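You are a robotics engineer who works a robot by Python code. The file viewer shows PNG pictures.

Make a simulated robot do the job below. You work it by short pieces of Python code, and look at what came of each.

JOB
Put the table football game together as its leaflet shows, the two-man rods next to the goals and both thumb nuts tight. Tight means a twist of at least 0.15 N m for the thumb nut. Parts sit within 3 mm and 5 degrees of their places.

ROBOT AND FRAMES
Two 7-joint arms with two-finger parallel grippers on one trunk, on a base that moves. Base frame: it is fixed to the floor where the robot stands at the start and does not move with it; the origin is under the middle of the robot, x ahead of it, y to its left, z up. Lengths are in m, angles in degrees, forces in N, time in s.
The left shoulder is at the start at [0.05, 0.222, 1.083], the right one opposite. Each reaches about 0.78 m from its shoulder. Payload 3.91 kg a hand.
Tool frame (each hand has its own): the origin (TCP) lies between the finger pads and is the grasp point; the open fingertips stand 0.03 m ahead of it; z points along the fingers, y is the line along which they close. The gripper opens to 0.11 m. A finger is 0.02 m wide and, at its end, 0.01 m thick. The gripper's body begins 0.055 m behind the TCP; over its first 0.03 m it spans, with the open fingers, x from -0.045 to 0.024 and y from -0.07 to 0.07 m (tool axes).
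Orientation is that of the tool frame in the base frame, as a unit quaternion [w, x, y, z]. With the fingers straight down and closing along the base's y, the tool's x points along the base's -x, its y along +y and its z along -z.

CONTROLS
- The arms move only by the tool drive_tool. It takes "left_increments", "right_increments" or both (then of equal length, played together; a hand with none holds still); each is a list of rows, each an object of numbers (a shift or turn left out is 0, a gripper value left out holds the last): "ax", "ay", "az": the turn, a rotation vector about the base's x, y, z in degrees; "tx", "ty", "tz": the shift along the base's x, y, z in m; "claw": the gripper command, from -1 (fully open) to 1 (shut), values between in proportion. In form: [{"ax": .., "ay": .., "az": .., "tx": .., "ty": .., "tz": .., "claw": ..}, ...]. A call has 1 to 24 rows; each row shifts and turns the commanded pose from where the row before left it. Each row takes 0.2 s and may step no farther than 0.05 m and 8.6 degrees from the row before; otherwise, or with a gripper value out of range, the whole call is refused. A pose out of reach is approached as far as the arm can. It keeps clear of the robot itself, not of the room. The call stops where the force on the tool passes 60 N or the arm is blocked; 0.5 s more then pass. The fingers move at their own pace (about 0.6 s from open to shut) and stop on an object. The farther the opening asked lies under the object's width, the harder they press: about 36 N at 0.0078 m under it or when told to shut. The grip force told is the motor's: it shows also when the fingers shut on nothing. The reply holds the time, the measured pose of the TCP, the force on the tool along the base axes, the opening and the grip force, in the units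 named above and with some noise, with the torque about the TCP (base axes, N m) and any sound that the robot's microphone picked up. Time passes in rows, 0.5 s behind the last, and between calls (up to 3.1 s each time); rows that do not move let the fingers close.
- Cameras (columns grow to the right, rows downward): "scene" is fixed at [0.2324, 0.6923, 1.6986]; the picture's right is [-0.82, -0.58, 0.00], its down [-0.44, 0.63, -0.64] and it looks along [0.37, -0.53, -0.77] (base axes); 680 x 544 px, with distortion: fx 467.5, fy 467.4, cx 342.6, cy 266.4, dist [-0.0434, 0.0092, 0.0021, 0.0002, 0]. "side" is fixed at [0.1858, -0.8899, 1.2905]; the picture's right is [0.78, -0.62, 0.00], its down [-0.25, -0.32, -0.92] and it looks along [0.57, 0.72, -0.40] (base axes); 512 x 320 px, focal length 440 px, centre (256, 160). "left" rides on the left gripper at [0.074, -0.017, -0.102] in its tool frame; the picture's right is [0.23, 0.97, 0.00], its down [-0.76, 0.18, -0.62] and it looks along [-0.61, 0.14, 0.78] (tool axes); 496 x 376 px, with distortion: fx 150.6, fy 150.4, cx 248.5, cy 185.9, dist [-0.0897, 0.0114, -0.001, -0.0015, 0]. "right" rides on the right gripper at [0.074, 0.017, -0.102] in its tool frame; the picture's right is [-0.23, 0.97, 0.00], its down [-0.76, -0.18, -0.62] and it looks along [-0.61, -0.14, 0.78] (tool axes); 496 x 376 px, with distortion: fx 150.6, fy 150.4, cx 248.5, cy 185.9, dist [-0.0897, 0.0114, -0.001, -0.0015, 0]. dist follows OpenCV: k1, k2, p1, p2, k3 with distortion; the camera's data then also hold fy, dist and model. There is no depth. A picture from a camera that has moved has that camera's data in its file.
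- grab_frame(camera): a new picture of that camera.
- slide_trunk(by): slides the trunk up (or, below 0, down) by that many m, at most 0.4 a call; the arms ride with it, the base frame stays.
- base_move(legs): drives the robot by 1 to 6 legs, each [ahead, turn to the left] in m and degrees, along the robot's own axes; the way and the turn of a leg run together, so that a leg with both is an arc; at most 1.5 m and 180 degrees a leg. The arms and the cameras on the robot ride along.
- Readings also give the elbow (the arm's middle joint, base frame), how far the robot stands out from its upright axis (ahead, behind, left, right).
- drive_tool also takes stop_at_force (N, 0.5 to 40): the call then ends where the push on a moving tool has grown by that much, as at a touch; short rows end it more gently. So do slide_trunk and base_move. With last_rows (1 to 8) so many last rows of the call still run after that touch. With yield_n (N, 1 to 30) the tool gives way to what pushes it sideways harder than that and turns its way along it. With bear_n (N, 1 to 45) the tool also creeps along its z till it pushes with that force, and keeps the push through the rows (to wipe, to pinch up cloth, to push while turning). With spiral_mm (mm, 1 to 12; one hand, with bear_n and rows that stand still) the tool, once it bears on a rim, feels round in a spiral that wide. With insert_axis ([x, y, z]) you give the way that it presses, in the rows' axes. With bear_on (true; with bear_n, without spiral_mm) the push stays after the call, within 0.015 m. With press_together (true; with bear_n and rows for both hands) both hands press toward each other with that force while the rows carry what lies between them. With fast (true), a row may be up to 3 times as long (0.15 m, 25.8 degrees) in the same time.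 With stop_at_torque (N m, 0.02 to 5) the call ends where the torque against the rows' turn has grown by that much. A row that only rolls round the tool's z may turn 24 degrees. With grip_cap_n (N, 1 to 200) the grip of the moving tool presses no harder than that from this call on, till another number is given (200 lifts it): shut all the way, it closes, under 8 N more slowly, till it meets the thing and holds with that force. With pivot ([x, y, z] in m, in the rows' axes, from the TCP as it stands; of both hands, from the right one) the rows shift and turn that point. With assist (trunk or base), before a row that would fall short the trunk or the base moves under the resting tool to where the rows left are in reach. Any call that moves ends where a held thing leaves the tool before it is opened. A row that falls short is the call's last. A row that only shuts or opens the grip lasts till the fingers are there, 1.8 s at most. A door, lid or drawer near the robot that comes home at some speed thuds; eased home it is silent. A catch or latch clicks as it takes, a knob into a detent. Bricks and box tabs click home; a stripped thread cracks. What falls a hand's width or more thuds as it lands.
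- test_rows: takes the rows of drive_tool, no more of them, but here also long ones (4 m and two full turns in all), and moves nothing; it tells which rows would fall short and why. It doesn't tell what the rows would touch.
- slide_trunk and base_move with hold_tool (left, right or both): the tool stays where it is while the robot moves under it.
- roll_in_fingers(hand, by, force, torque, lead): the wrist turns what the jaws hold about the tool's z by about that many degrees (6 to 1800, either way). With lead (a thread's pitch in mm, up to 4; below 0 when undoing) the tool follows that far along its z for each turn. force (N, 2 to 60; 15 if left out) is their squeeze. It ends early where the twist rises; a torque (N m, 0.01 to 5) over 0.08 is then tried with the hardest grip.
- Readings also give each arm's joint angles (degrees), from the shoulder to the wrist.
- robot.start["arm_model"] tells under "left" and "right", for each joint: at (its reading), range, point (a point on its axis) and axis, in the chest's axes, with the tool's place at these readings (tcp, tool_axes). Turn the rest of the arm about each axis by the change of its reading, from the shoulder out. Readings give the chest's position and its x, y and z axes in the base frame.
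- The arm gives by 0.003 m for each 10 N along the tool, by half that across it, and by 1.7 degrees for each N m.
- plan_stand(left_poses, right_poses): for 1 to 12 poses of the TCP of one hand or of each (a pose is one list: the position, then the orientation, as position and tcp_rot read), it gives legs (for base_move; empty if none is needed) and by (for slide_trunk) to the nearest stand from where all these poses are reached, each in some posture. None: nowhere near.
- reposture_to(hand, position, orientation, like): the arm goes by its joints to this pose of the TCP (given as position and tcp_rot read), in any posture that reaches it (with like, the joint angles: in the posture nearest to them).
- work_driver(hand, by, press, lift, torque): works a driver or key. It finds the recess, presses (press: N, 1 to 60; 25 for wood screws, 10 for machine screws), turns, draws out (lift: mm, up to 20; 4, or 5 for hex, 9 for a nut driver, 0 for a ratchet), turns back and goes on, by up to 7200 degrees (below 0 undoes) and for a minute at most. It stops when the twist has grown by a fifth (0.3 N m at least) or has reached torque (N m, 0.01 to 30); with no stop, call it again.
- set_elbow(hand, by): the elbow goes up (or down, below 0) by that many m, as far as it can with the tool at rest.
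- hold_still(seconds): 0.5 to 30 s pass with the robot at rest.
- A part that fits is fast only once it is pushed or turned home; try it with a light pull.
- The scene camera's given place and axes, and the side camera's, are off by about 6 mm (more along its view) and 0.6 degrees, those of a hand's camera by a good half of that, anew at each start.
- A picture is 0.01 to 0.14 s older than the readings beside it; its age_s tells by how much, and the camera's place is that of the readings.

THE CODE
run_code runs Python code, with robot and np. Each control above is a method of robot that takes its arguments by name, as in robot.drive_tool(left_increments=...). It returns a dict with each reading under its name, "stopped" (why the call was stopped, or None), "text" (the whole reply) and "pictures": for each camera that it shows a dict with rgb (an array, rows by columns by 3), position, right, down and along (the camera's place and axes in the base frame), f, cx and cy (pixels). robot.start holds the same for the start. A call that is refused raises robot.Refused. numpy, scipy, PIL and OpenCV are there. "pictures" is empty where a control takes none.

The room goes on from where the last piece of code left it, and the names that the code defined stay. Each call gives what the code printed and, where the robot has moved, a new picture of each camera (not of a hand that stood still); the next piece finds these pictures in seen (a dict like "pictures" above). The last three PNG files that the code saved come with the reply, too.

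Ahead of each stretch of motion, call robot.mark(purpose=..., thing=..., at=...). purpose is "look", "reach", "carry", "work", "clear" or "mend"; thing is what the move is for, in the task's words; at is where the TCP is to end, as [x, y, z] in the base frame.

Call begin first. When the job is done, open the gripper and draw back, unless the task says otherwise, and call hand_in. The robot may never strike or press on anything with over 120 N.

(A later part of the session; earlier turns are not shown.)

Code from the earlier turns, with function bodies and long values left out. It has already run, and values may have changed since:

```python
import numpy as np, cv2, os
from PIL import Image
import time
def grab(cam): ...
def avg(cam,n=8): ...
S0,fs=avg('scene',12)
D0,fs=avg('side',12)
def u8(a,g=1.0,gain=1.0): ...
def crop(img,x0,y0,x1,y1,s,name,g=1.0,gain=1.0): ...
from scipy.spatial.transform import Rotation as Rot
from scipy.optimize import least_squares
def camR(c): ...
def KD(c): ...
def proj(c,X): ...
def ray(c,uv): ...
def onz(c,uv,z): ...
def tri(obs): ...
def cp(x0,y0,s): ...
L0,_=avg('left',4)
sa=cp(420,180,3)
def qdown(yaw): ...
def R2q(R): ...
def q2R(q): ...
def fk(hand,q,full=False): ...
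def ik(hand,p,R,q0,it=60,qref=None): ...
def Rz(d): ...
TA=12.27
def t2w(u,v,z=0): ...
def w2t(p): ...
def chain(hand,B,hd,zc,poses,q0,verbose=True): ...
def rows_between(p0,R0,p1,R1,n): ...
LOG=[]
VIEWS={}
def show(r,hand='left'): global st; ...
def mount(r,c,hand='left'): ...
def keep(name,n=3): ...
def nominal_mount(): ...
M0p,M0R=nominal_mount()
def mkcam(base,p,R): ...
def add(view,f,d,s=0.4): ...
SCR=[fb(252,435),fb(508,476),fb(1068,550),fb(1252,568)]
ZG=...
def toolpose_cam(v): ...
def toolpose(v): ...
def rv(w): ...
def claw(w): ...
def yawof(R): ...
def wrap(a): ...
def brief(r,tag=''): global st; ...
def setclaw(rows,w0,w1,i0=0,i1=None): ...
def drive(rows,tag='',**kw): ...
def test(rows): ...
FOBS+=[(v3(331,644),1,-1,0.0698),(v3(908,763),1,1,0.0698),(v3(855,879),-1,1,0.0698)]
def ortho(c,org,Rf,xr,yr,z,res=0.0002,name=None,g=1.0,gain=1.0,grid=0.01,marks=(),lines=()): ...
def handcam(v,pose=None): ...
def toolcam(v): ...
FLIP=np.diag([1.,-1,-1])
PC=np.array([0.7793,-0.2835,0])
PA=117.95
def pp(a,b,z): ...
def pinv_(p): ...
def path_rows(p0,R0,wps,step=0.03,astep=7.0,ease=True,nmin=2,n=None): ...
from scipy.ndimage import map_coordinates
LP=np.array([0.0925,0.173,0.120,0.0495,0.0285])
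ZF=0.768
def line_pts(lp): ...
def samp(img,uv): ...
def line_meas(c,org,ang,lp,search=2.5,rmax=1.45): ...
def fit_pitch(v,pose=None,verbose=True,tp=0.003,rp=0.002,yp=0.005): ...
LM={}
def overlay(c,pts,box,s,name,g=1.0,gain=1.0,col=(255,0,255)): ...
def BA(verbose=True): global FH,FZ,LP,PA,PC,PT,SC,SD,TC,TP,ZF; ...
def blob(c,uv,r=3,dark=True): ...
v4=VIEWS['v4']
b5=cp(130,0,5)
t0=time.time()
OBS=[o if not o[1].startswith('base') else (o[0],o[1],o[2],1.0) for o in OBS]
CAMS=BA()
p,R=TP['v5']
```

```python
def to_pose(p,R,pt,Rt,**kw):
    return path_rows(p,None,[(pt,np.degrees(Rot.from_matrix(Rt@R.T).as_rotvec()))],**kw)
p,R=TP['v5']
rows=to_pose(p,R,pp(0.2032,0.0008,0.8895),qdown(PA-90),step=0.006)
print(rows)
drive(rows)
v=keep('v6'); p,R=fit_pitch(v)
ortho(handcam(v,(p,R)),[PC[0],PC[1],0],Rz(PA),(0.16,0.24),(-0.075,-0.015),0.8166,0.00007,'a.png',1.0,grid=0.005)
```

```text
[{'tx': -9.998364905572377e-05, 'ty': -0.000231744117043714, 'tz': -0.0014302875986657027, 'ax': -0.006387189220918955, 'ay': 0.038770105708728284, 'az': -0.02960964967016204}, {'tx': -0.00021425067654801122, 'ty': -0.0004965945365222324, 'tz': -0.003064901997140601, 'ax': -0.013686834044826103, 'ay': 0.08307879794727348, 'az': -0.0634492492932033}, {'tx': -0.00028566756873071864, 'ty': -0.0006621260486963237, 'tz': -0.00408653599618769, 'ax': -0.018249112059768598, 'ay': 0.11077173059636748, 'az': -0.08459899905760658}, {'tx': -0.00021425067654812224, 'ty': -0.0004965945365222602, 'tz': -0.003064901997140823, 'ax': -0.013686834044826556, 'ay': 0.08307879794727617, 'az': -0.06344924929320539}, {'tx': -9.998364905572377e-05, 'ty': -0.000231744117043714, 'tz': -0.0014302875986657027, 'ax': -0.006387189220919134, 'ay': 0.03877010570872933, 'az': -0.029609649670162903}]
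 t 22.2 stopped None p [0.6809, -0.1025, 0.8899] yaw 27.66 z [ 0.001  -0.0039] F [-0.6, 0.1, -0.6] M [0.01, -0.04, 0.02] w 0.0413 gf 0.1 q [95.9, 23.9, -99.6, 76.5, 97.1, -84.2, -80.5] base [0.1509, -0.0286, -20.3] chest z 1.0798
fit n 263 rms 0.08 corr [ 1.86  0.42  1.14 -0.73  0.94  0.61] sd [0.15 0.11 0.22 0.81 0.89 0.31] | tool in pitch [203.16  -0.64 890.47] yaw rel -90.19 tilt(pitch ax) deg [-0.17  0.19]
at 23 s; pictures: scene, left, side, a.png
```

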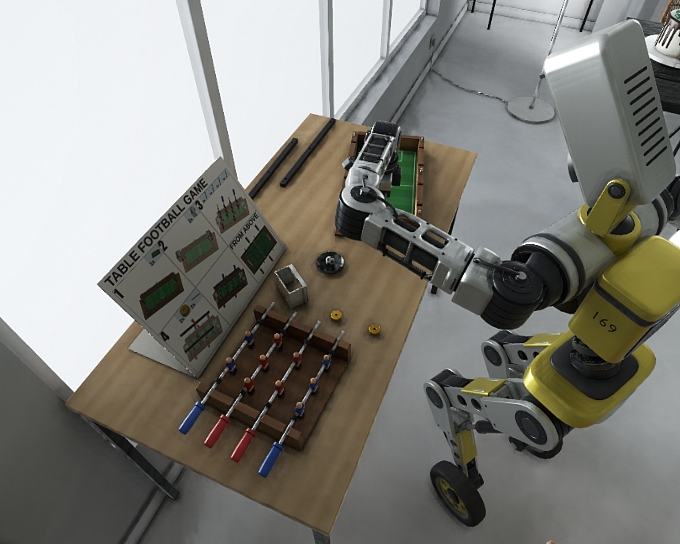

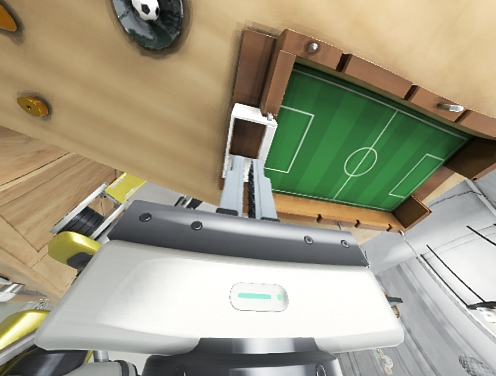

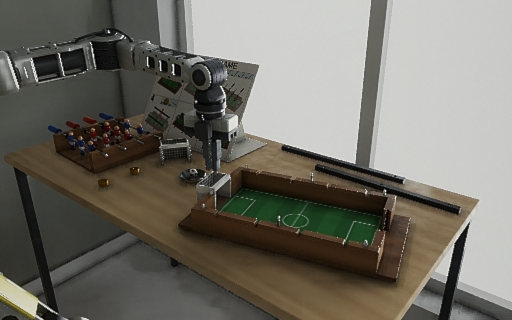

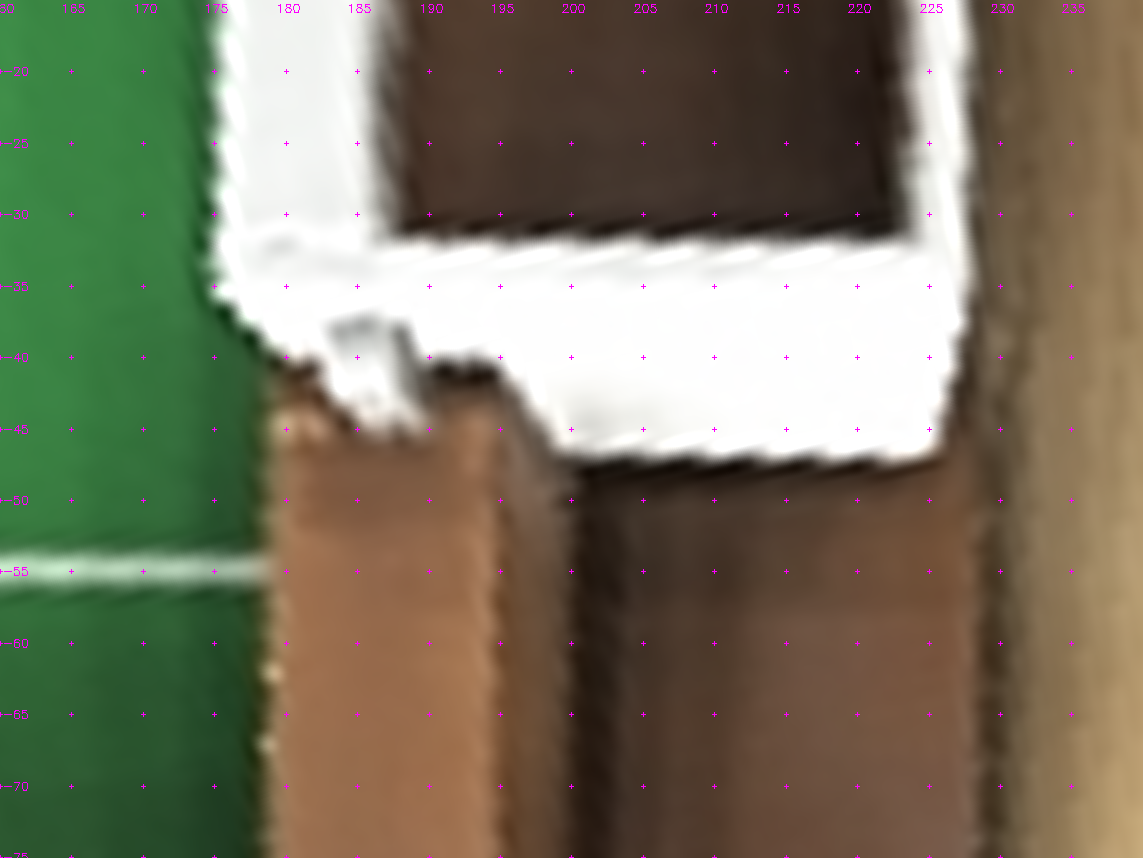

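```python
print(LOG[-1]['text']); print({k:v for k,v in LOG[-1].items() if k not in('text','pictures')}.keys())
pic=LOG[-1]['pictures']['left']; print(pic['age_s'])
im=np.hstack([cv2.resize(x['rgb'][90:230,200:320].astype(np.float32),None,fx=4,fy=4,interpolation=cv2.INTER_CUBIC) for x in(VIEWS['v5'],pic,VIEWS['v6'])]); Image.fromarray(u8(im)).save('a.png')
D3,_=avg('side',4); crop(D3['rgb'],175,140,265,230,12,'b.png',0.8,1.5)
c6=handcam(VIEWS['v6'],VIEWS['v6']['pose'])
ortho(c6,[PC[0],PC[1],0],Rz(PA),(0.16,0.25),(-0.06,0.06),0.8305,0.0001,'c.png',1.3,grid=0.005)
```

```text
t: 22.2
left_position: [0.6809, -0.1025, 0.8899]
left_tcp_rot: [0.002, 0.971, 0.239, 0.0]
left_contact_force: [-0.6, 0.1, -0.6]
left_moment: [0.01, -0.04, 0.02]
left_gripper_width: 0.0413
left_gripper_force: 0.1
left_joint angles: [95.9, 23.9, -99.6, 76.5, 97.1, -84.2, -80.5]
left_elbow: [0.5728, 0.1651, 1.1046]
right_position: [0.026, -0.4278, 0.4496]
right_tcp_rot: [-0.008, 0.644, 0.764, -0.04]
right_contact_force: [0.3, 0.8, 0.7]
right_moment: [0.0, 0.0, 0.0]
right_gripper_width: 0.1103
right_gripper_force: 0.1
right_joint angles: [-27.9, 56.6, -51.4, 78.5, -164.1, 23.2, -65.1]
right_elbow: [-0.0225, -0.4542, 0.9176]
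left joints allow a turn about the tool's z of: [90.0, -250.0]
trunk travel left (down, up): [-0.323, 0.159]
robot x, y, heading: [0.1509, -0.0286, -20.3]
stands out: [0.579, 0.293, 0.393, 0.53]
chest position: [0.1531, -0.0261, 1.0798]
chest axes: [[0.9389, -0.3443, 0.0], [0.3443, 0.9389, 0.0], [0.0, 0.0, 1.0]]
dict_keys(['stopped', 't', 'left_position', 'left_tcp_rot', 'left_contact_force', 'left_moment', 'left_gripper_width', 'left_gripper_force', 'left_joint angles', 'left_elbow', 'right_position', 'right_tcp_rot', 'right_contact_force', 'right_moment', 'right_gripper_width', 'right_gripper_force', 'right_joint angles', 'right_elbow', "left joints allow a turn about the tool's z of", 'trunk travel left (down, up)', 'robot x, y, heading', 'stands out', 'chest position', 'chest axes'])
Traceback (most recent call last):
  File "code29", line 3, in <module>
    pic=LOG[-1]['pictures']['left']; print(pic['age_s'])
        ~~~~~~~~~~~~~~~~~~~^^^^^^^^
KeyError: 'left'
at 23 s; pictures: none, as the robot has not moved
```

```python
im=np.hstack([cv2.resize(x['rgb'][90:230,200:320].astype(np.float32),None,fx=4,fy=4,interpolation=cv2.INTER_CUBIC) for x in(VIEWS['v4'],VIEWS['v5'],VIEWS['v6'])]); Image.fromarray(u8(im)).save('a.png')
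D3,_=avg('side',4)
def fixcam(base,fr): c=dict(base); c['rgb']=fr['rgb']; return c
box=[pp(a,b,z) for a in(0.1795,0.2265) for b in(-0.039,0.039) for z in(0.7705,0.8305)]
overlay(fixcam(SD,D3),proj(SD,box),(175,140,265,230),12,'b.png',0.8,1.5)
c6=handcam(VIEWS['v6'],VIEWS['v6']['pose'])
ortho(c6,[PC[0],PC[1],0],Rz(PA),(0.16,0.25),(-0.06,0.06),0.8305,0.0001,'c.png',1.3,grid=0.005)
```

```text
at 23 s; pictures: a.png, b.png, c.png
```

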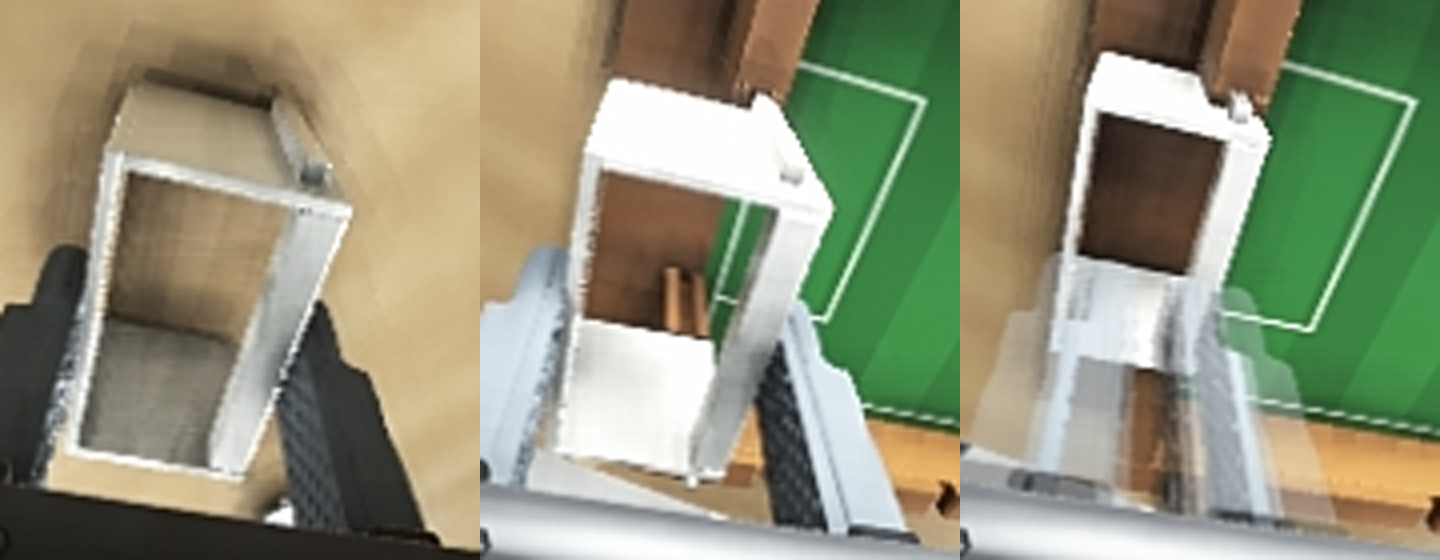

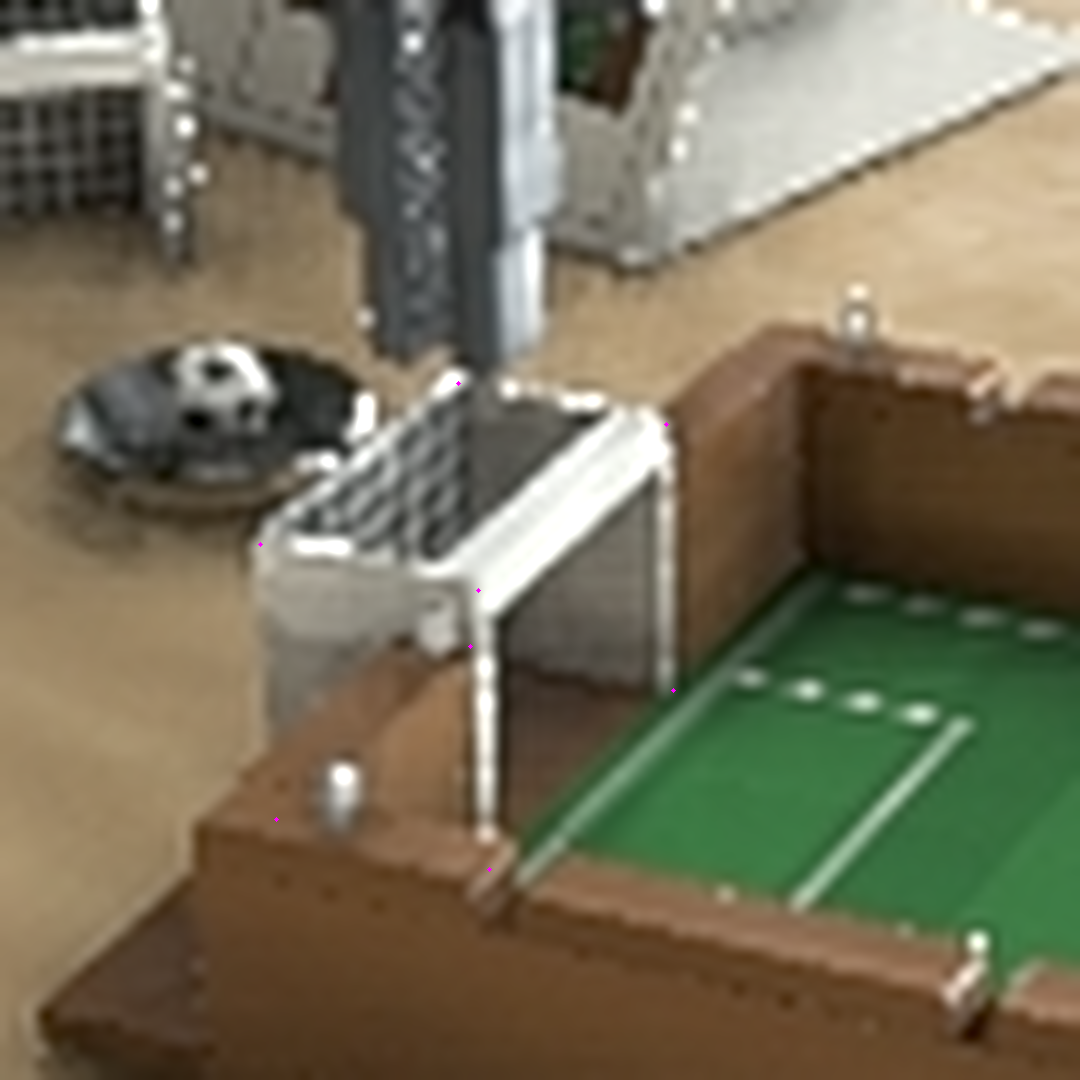

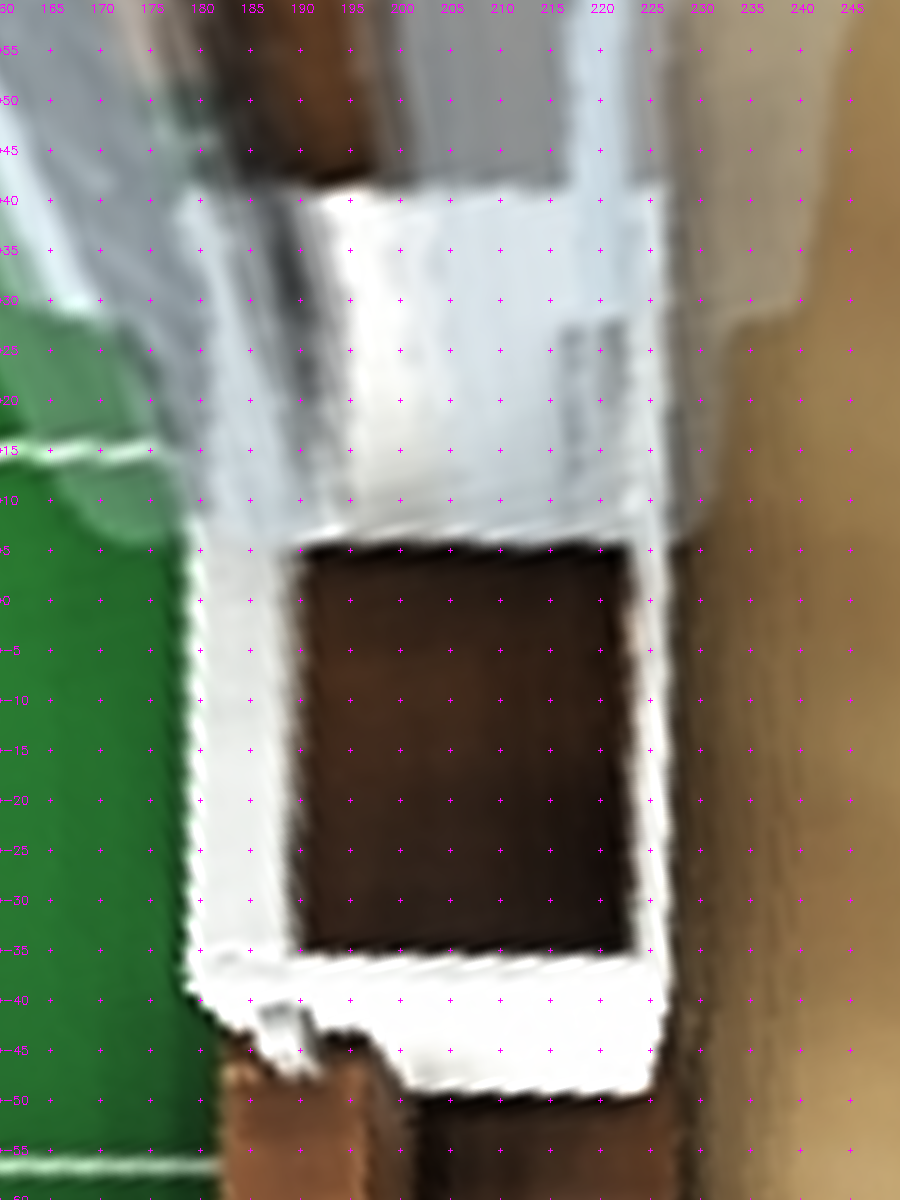

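```python
a=ortho(toolcam(VIEWS['v4']),[0,0,0],FLIP,(-0.05,0.06),(-0.035,0.035),-0.0095,0.0001,None,2.0,grid=0.005)
b=ortho(toolcam(VIEWS['v5']),[0,0,0],FLIP,(-0.05,0.06),(-0.035,0.035),-0.0095,0.0001,None,3.0,grid=0.005)
Image.fromarray(np.vstack([a,b])).save('a.png')
v=keep('v6b',2); crop(v['rgb'],190,90,320,230,9,'b.png',1.3)
```

```text
at 23 s; pictures: a.png, b.png
```

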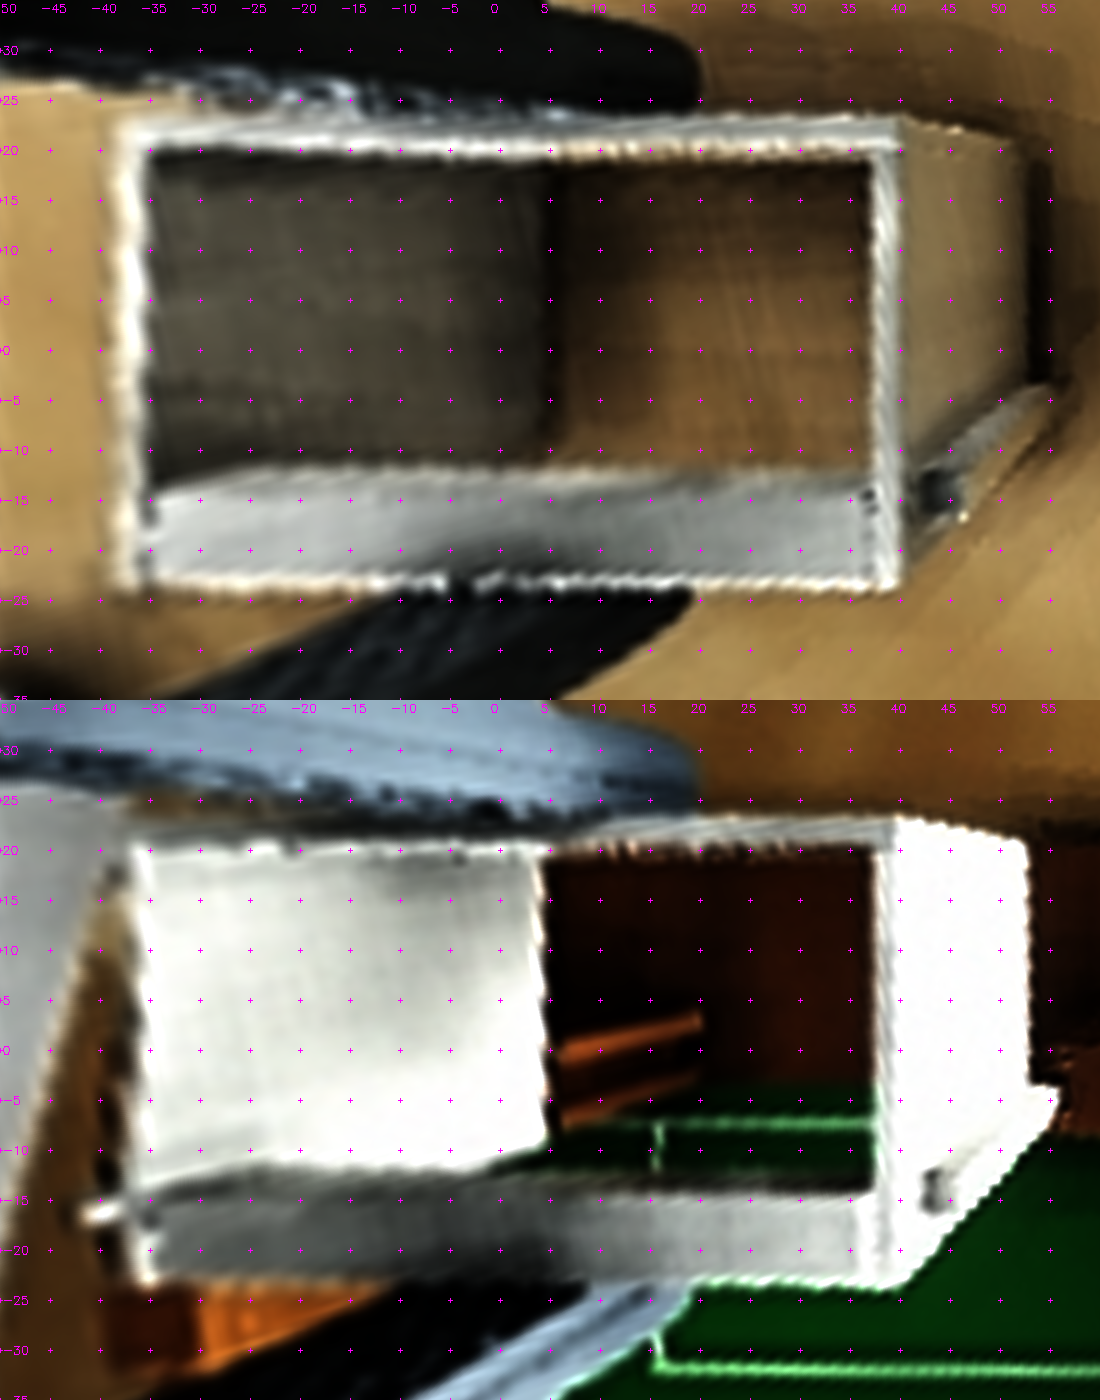

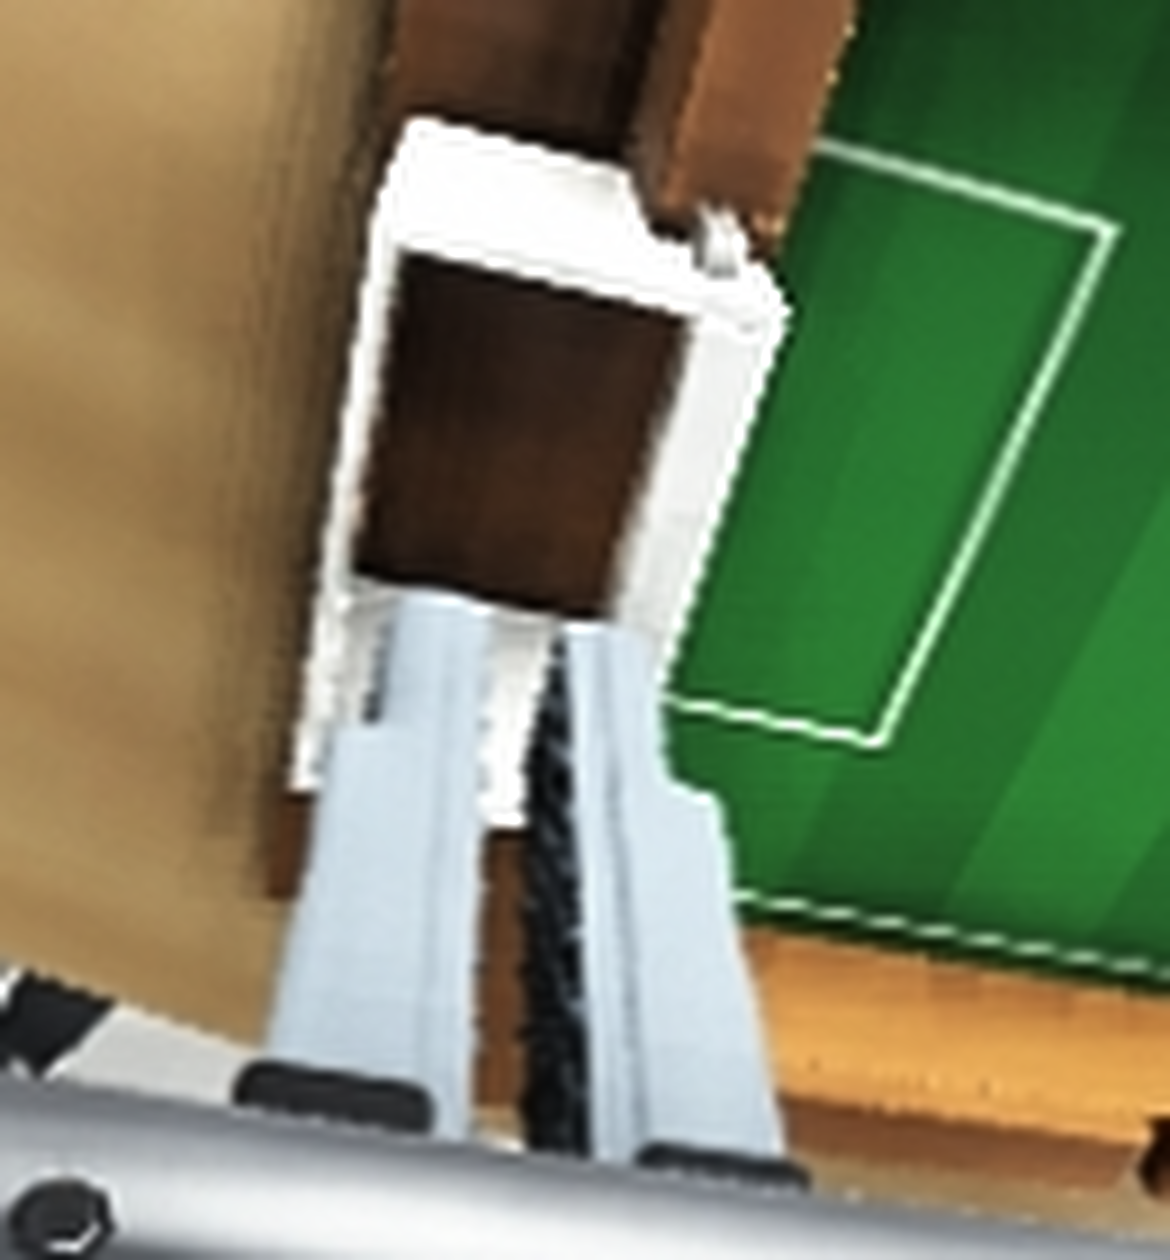

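```python
robot.mark(purpose='mend',thing='first goal (press it home after it slipped into its grooves)',at=list(pp(0.2032,0,0.860)))
rows=[dict(tz=-0.006,claw=claw(0.035)),dict(tz=-0.008),dict(tz=-0.006)]+[dict(tz=-0.003)]*3+[dict(tz=-0.0015)]*8
r=drive(rows,stop_at_force=10)
v=keep('v7'); p,R=fit_pitch(v)
ortho(handcam(v,(p,R)),[PC[0],PC[1],0],Rz(PA),(0.16,0.25),(-0.06,0.06),0.8313,0.0001,'c.png',1.3,grid=0.005)
```

```text
t 25.7 stopped stopped in row 8 (left hand): the force on the tool changed by as much as was asked; the commanded pose now lies on the row's line, as far along as the tool got p [0.6807, -0.1024, 0.8644] yaw 27.66 z [ 0.001  -0.0039] F [0.3, 0.0, 0.7] M [0.03, 0.0, -0.02] w 0.035 gf 0.0 q [93.1, 23.8, -100.1, 76.3, 95.1, -82.0, -80.4] base [0.1509, -0.0286, -20.3] chest z 1.0797
   >> stopped in row 8 (left hand): the force on the tool changed by as much as was asked; the commanded pose now lies on the row's line, as far along as the tool got
fit n 255 rms 0.08 corr [ 1.94  0.54  0.93 -0.51  1.01 -1.19] sd [0.13 0.1  0.21 0.76 0.79 0.3 ] | tool in pitch [203.37  -0.62 865.02] yaw rel -90.19 tilt(pitch ax) deg [-0.09  0.17]
at 26 s; pictures: scene, left, side, c.png
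```

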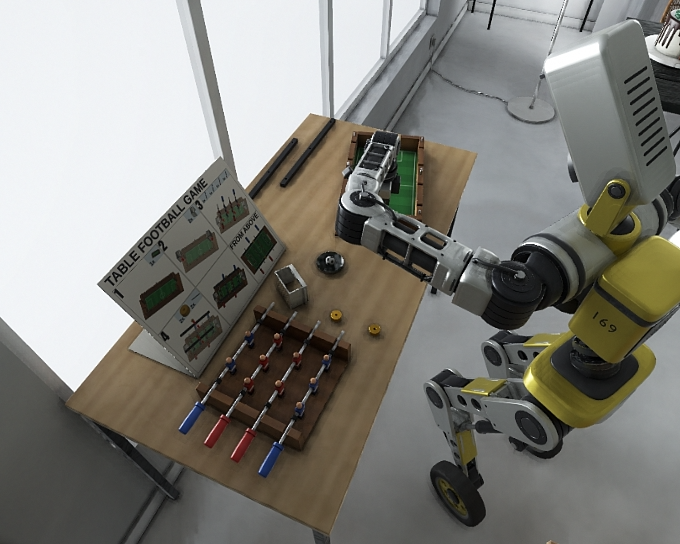

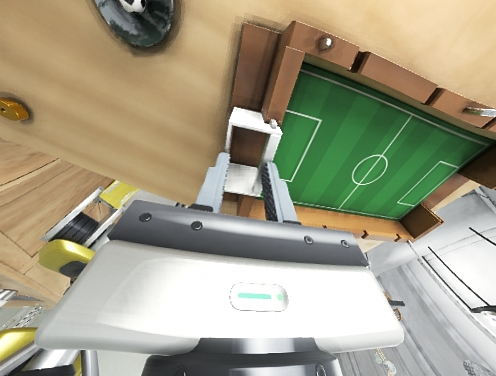

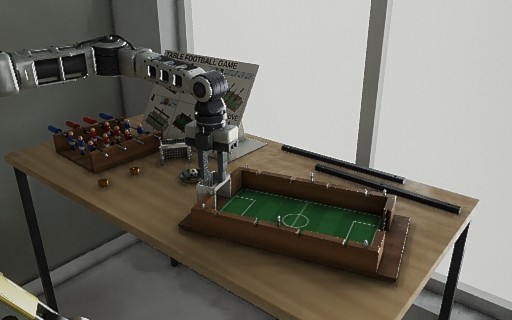

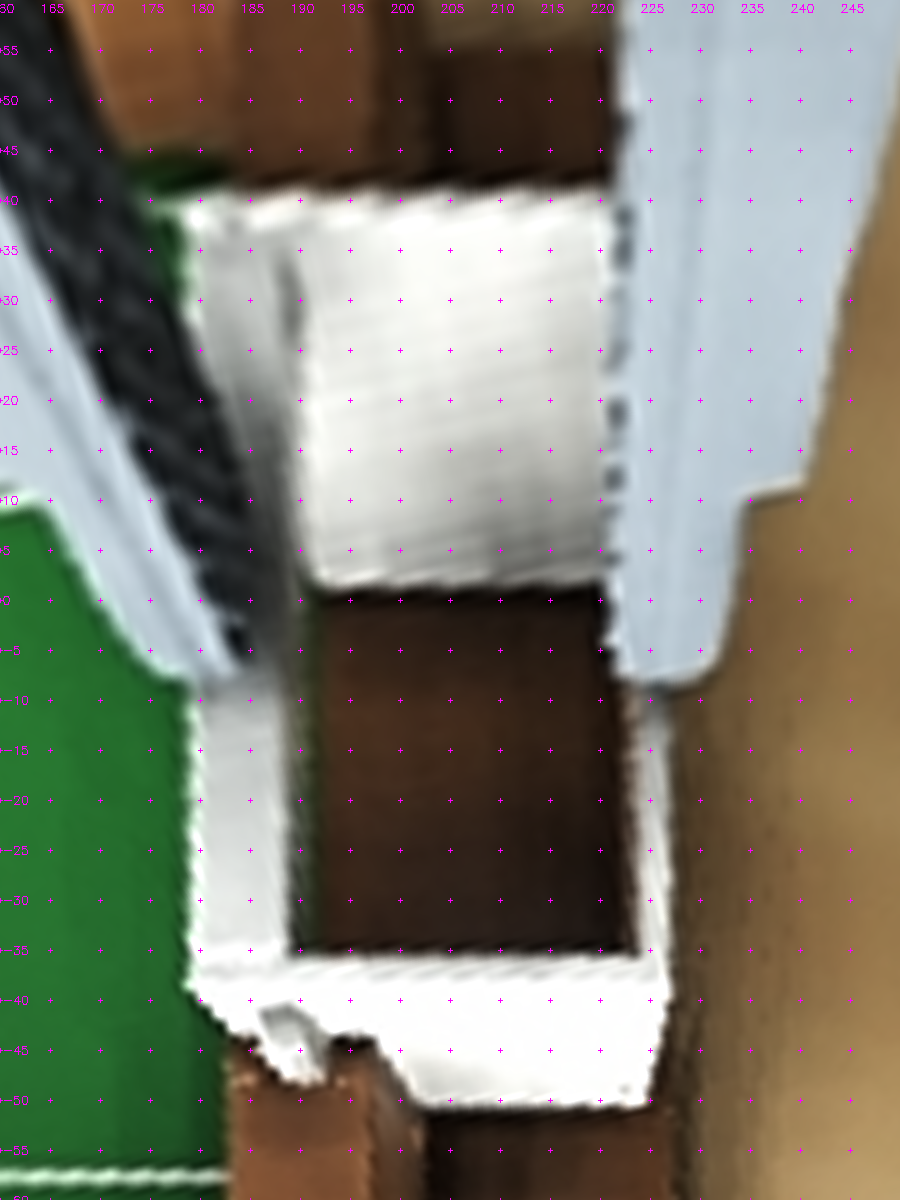

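```python
gB=np.mean([PT[k] for k in('g2a','g2b','g2c','g2d')],0); d=(PT['g2b']-PT['g2a'])+(PT['g2c']-PT['g2d']); yB=np.degrees(np.arctan2(d[1],d[0])); print(gB,yB)
p,R=VIEWS['v7']['pose']
tgt=np.array([gB[0],gB[1],0.872]); dy=yB-yawof(R)
rows=path_rows(p,None,[(p+[0.002,0.008,0.025],(0,0,3)),((p+tgt)/2+[0,0,0.035],(0,0,dy*0.55)),(tgt,(0,0,dy))],step=0.03,astep=8.2)
setclaw(rows,0.035,0.07,2,12); print(len(rows))
robot.mark(purpose='reach',thing='second goal',at=[gB[0],gB[1],0.829])
if test(rows): drive(rows)
v=keep('v8'); p,R=toolpose(v); print(p,yawof(R),R[:,2])
ortho(handcam(v),[p[0],p[1],0],Rz(yawof(R)),(-0.06,0.07),(-0.05,0.05),gB[2],0.0001,'a.png',1.5,grid=0.005)
```

```text
[0.7423 0.1961 0.8207] 156.88001192807815
19
test: every row is in reach
 t 29.9 stopped None p [0.7408, 0.1961, 0.8698] yaw 157.04 z [ 0.0051 -0.0051] F [-0.5, 0.6, -0.1] M [0.0, 0.02, -0.01] w 0.0701 gf 0.1 q [99.2, 64.3, -105.9, 83.1, 95.0, -82.6, 15.1] base [0.1509, -0.0286, -20.3] chest z 1.0756
[0.7407 0.1958 0.8696] 157.09356237347382 [ 0.0033 -0.0049 -1.    ]
at 30 s; pictures: scene, left, side, a.png
```

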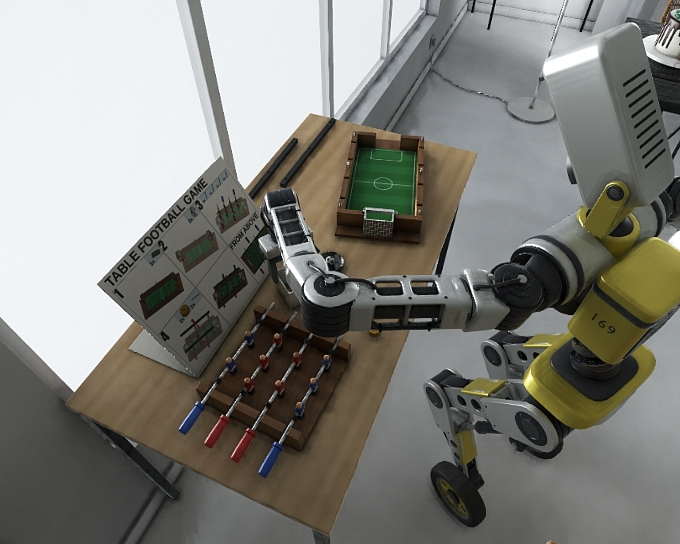

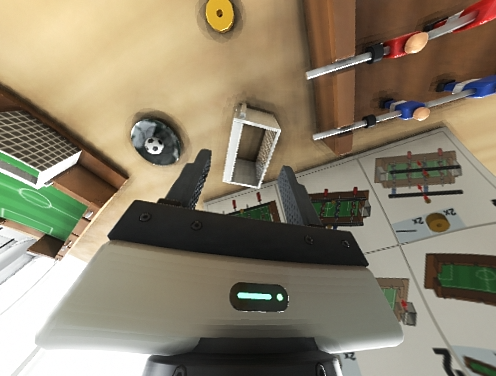

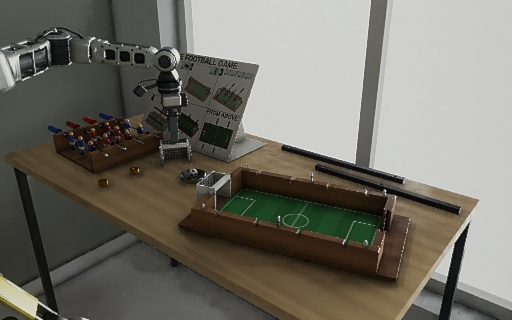

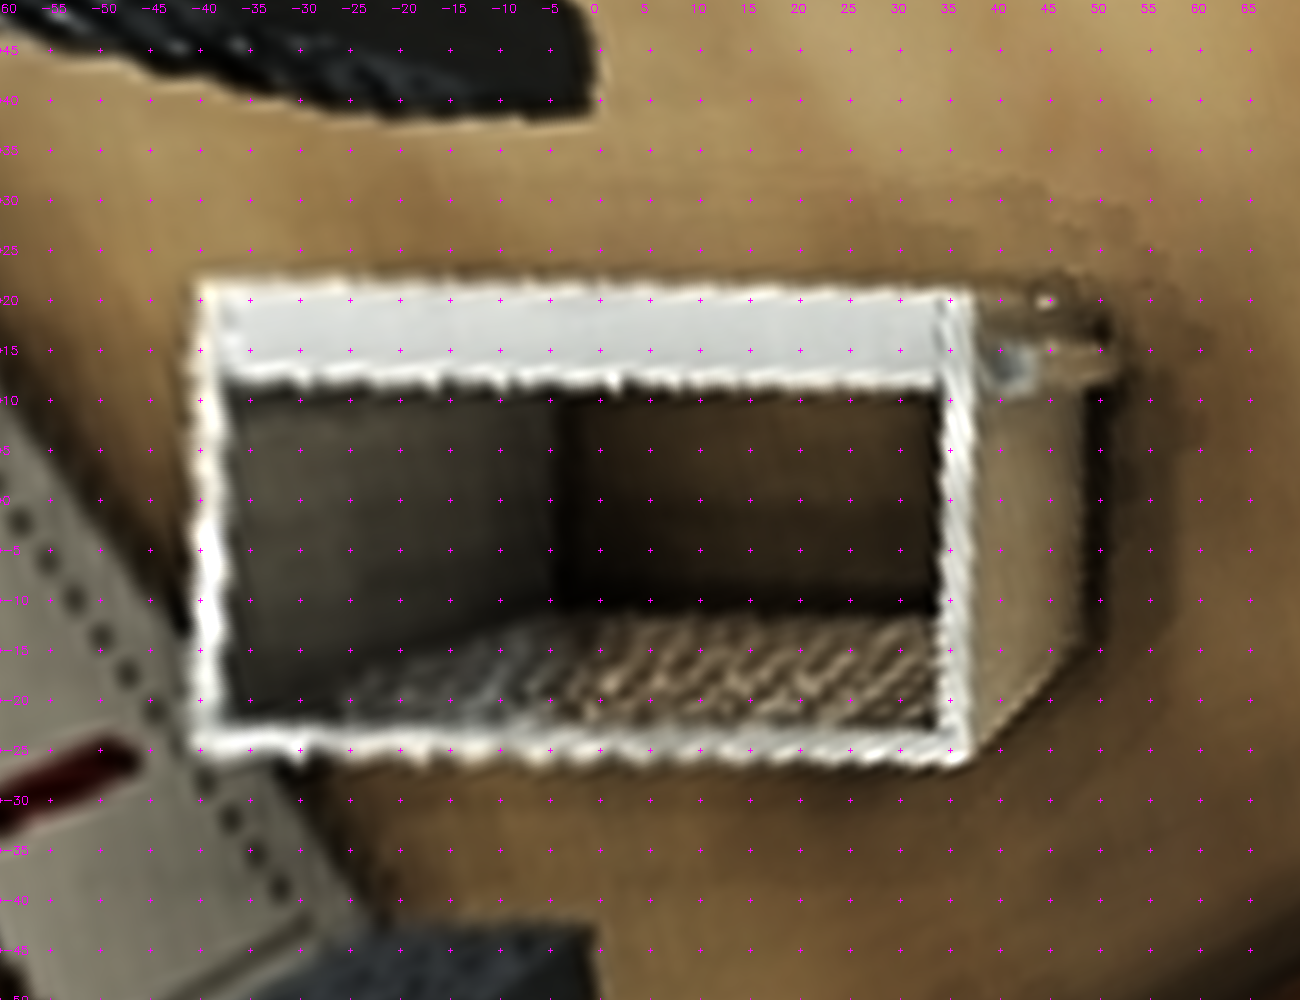

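```python
c8=cp(0,0,1)
yaw=yawof(R); tgt=p+Rz(yaw)@[-0.0017,-0.0022,0]; tgt[2]=gB[2]+0.004
rows=to_pose(p,R,tgt,qdown(yaw-0.65),step=0.02); setclaw(rows,0.07,0.06); rows+=[dict(claw=1.0)]
drive(rows,grip_cap_n=32)
v=keep('v9'); p,R=toolpose(v); print(p,yawof(R),R[:,2])
ortho(toolcam(v),[0,0,0],FLIP,(-0.05,0.06),(-0.035,0.035),-(p[2]-gB[2]),0.0001,'a.png',1.5,grid=0.005)
# next stand
b=st['robot x, y, heading']; print(w2t([b[0],b[1],0]),b[2]-TA)
```

```text
t 31.7 stopped None p [0.7415, 0.1968, 0.8239] yaw 156.35 z [0.0032 0.0055] F [-0.1, 0.6, 0.1] M [-0.03, 0.02, -0.01] w 0.0472 gf 31.8 q [93.5, 63.1, -106.6, 81.5, 93.2, -76.9, 14.3] base [0.1509, -0.0286, -20.3] chest z 1.0756
[0.742  0.1973 0.8247] 156.27172496535414 [ 0.004   0.0049 -1.    ]
[ 0.1414 -0.06    0.    ] -32.57
at 32 s; pictures: scene, left, side, a.png
```

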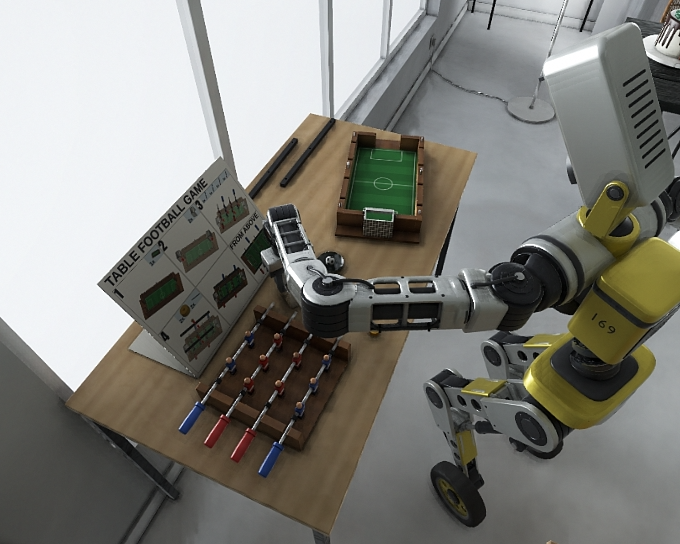

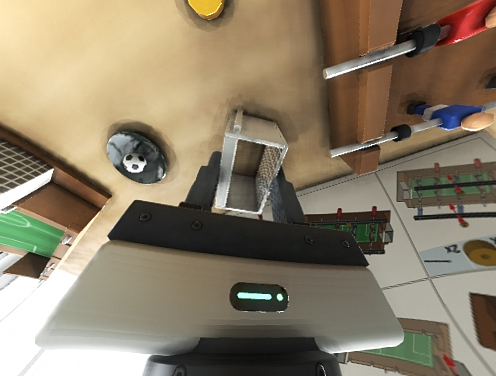

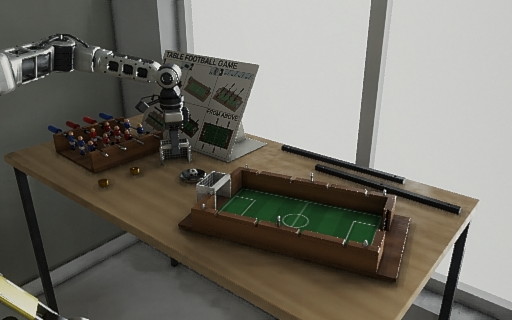

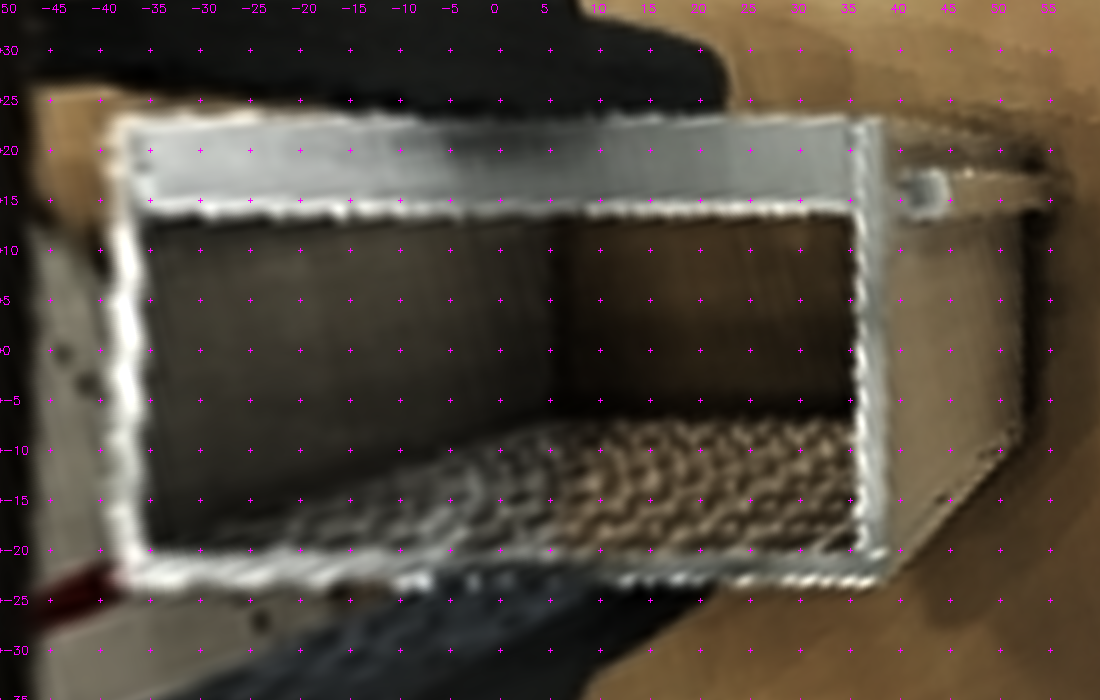

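```python
s2=cp(410,200,4); b=np.array([0.153,-0.027,0]); 
for z in (0.62,0.66,0.70,0.74,0.78):
    print(z,{k:np.round((Rz(20.2)@(onz(SC,s2(*uv),z)-b))[:2],3) for k,uv in dict(FL=(458,720),RL=(680,905),RR=(985,640),frontedge=(600,555),darkFL=(565,640),darkRL=(750,795),darkRR=(915,660)).items()})
# hip disc from two robot positions
cB=mkcam(SC,Rz(20.2)@(SC['position']-b),camR(SC)@Rz(-20.2))
print('hip disc',tri([(SC,sa(643,930)),(cB,s2(484,908))]))
for z in (0.85,0.9,0.95,1.0): print(z,onz(cB,s2(600,430),z))
for nm,uv in dict(a=(310,113),b=(477,153),c=(66,405),d=(329,533)).items(): print(nm,w2t(onz(SC,uv,0.761)))
D4,_=avg('side',2); crop(D4['rgb'],0,120,200,320,5,'a.png',0.7,1.5)
```

```text
0.62 {'FL': array([0.01 , 0.028]), 'RL': array([-0.147,  0.01 ]), 'RR': array([-0.151, -0.303]), 'frontedge': array([ 0.037, -0.144]), 'darkFL': array([ 0.009, -0.074]), 'darkRL': array([-0.128, -0.083]), 'darkRR': array([-0.133, -0.251])}
0.66 {'FL': array([0.003, 0.053]), 'RL': array([-0.148,  0.036]), 'RR': array([-0.152, -0.265]), 'frontedge': array([ 0.03 , -0.113]), 'darkFL': array([ 0.002, -0.044]), 'darkRL': array([-0.13 , -0.053]), 'darkRR': array([-0.134, -0.215])}
0.7 {'FL': array([-0.003,  0.078]), 'RL': array([-0.149,  0.062]), 'RR': array([-0.153, -0.227]), 'frontedge': array([ 0.022, -0.081]), 'darkFL': array([-0.005, -0.015]), 'darkRL': array([-0.131, -0.024]), 'darkRR': array([-0.136, -0.18 ])}
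0.74 {'FL': array([-0.01 ,  0.103]), 'RL': array([-0.15 ,  0.088]), 'RR': array([-0.153, -0.19 ]), 'frontedge': array([ 0.014, -0.049]), 'darkFL': array([-0.012,  0.014]), 'darkRL': array([-0.133,  0.006]), 'darkRR': array([-0.137, -0.144])}
0.78 {'FL': array([-0.017,  0.129]), 'RL': array([-0.151,  0.114]), 'RR': array([-0.154, -0.152]), 'frontedge': array([ 0.006, -0.017]), 'darkFL': array([-0.018,  0.043]), 'darkRL': array([-0.135,  0.035]), 'darkRR': array([-0.139, -0.108])}
hip disc (array([-0.09  ,  0.1651,  0.7249]), [array([-0.17,  0.31]), array([ 0.24, -0.21])])
0.85 [ 0.0448 -0.0272  0.85  ]
0.9 [0.0319 0.0163 0.9   ]
0.95 [0.019  0.0598 0.95  ]
1.0 [0.006  0.1034 1.    ]
a [ 1.0815 -0.7228  0.761 ]
b [ 0.4684 -0.7228  0.761 ]
c [1.074  0.4866 0.761 ]
d [0.4653 0.484  0.761 ]
at 32 s; pictures: a.png
```

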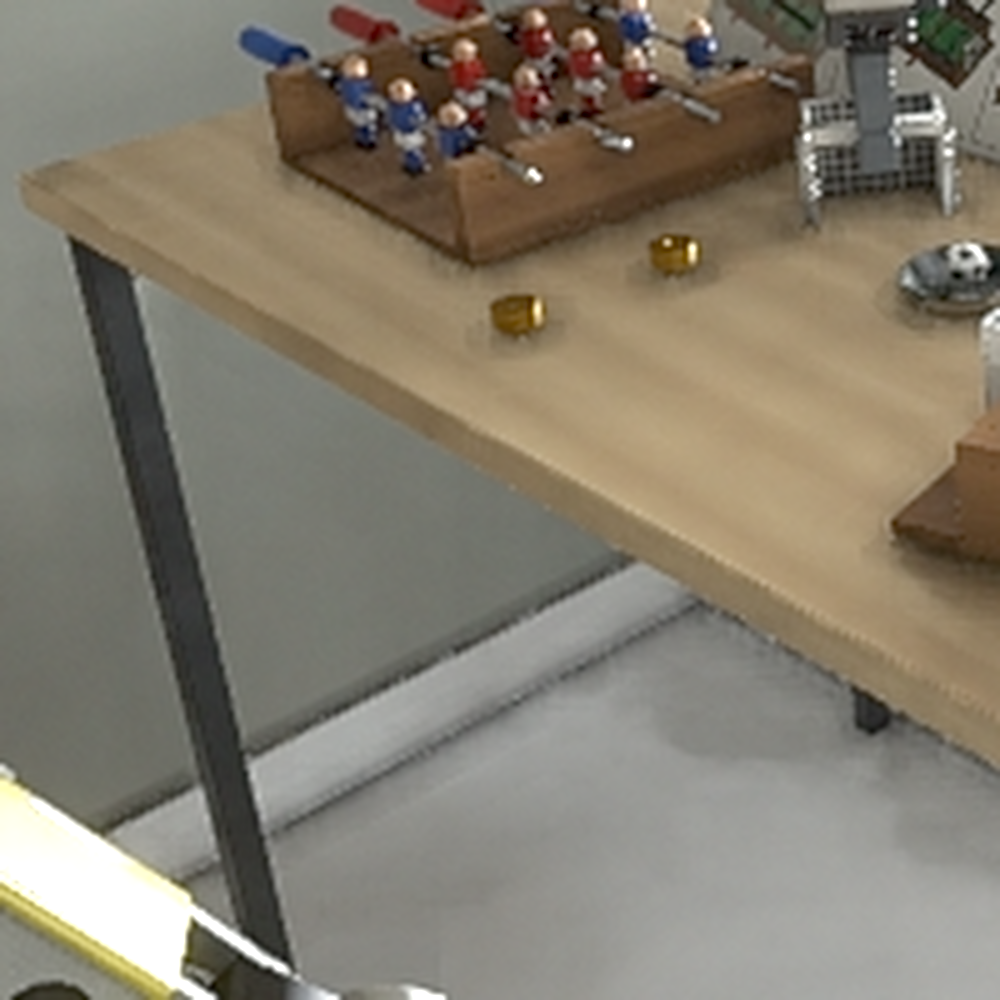

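```python
p,R=toolpose(VIEWS['v9'])
b0=np.array([0.152,-0.027,0]); h0=-20.25
legs=[[0.05,-27],[0.242,4.2]]
def sim_legs(b,h,legs):
    b=np.array(b,float)
    for d,a in legs:
        ch=d if abs(a)<1e-6 else 2*d/np.radians(a)*np.sin(np.radians(a)/2)
        b=b+Rz(h+a/2)@[ch,0,0]; h+=a
    return b,h
b1,h1=sim_legs(b0,h0,legs); print(w2t(b1),h1-TA)
far=pp(-0.2035,0,0.925); tgt=b0+Rz(h0-h1)@(far-b1); ty=(PA-90)+(h0-h1); dy=ty-yawof(R); print(tgt,ty,dy)
rows=path_rows(p,None,[(p+[-0.002,-0.004,0.045],(0,0,0)),((p+tgt)/2+[0,0,0.045],(0,0,dy*0.5)),(tgt,(0,0,dy))],step=0.028,astep=8)
robot.mark(purpose='carry',thing='second goal',at=list(pp(-0.2035,0,0.836)))
if test(rows):
    r=drive(rows)
    if r['left_gripper_width']>0.044 and r['left_gripper_force']>10 and not r['stopped']:
        r=brief(robot.base_move(legs=legs))
v=keep('v10'); p,R=fit_pitch(v)
```

```text
[ 0.3075 -0.2982  0.    ] -55.31999999999999
[ 0.7121 -0.0477  0.925 ] 50.61502802144737 -105.65669694390677
test: every row is in reach
 t 35.6 stopped None p [0.7124, -0.0474, 0.9241] yaw 50.93 z [ 0.0017 -0.0036] F [-0.4, 0.1, -0.4] M [0.01, 0.0, 0.02] w 0.0472 gf 32.2 q [98.2, 31.4, -97.4, 76.1, 97.5, -88.5, -64.7] base [0.1509, -0.0286, -20.3] chest z 1.0843
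 t 43.0 stopped stopped in leg 2: the robot was blocked (the scanner: something stands in the base's way); the commanded pose is now the measured one p [0.8313, -0.4369, 0.9254] yaw 26.71 z [-0.002  -0.0087] F [-0.1, 0.5, -0.2] M [0.01, -0.02, -0.01] w 0.0472 gf 32.3 q [98.1, 31.4, -97.3, 76.3, 97.5, -88.4, -65.0] base [0.327, -0.1935, -43.9] chest z 1.0837
   >> stops so far: 1
   >> stopped in leg 2: the robot was blocked (the scanner: something stands in the base's way); the commanded pose is now the measured one
fit n 236 rms 0.11 corr [ 0.9   0.84  1.87  0.89 -5.34  1.01] sd [0.22 0.16 0.19 0.87 1.24 0.39] | tool in pitch [-162.13   23.1   927.26] yaw rel -91.04 tilt(pitch ax) deg [-0.39 -0.06]
at 43 s; pictures: scene, right, left, side
```

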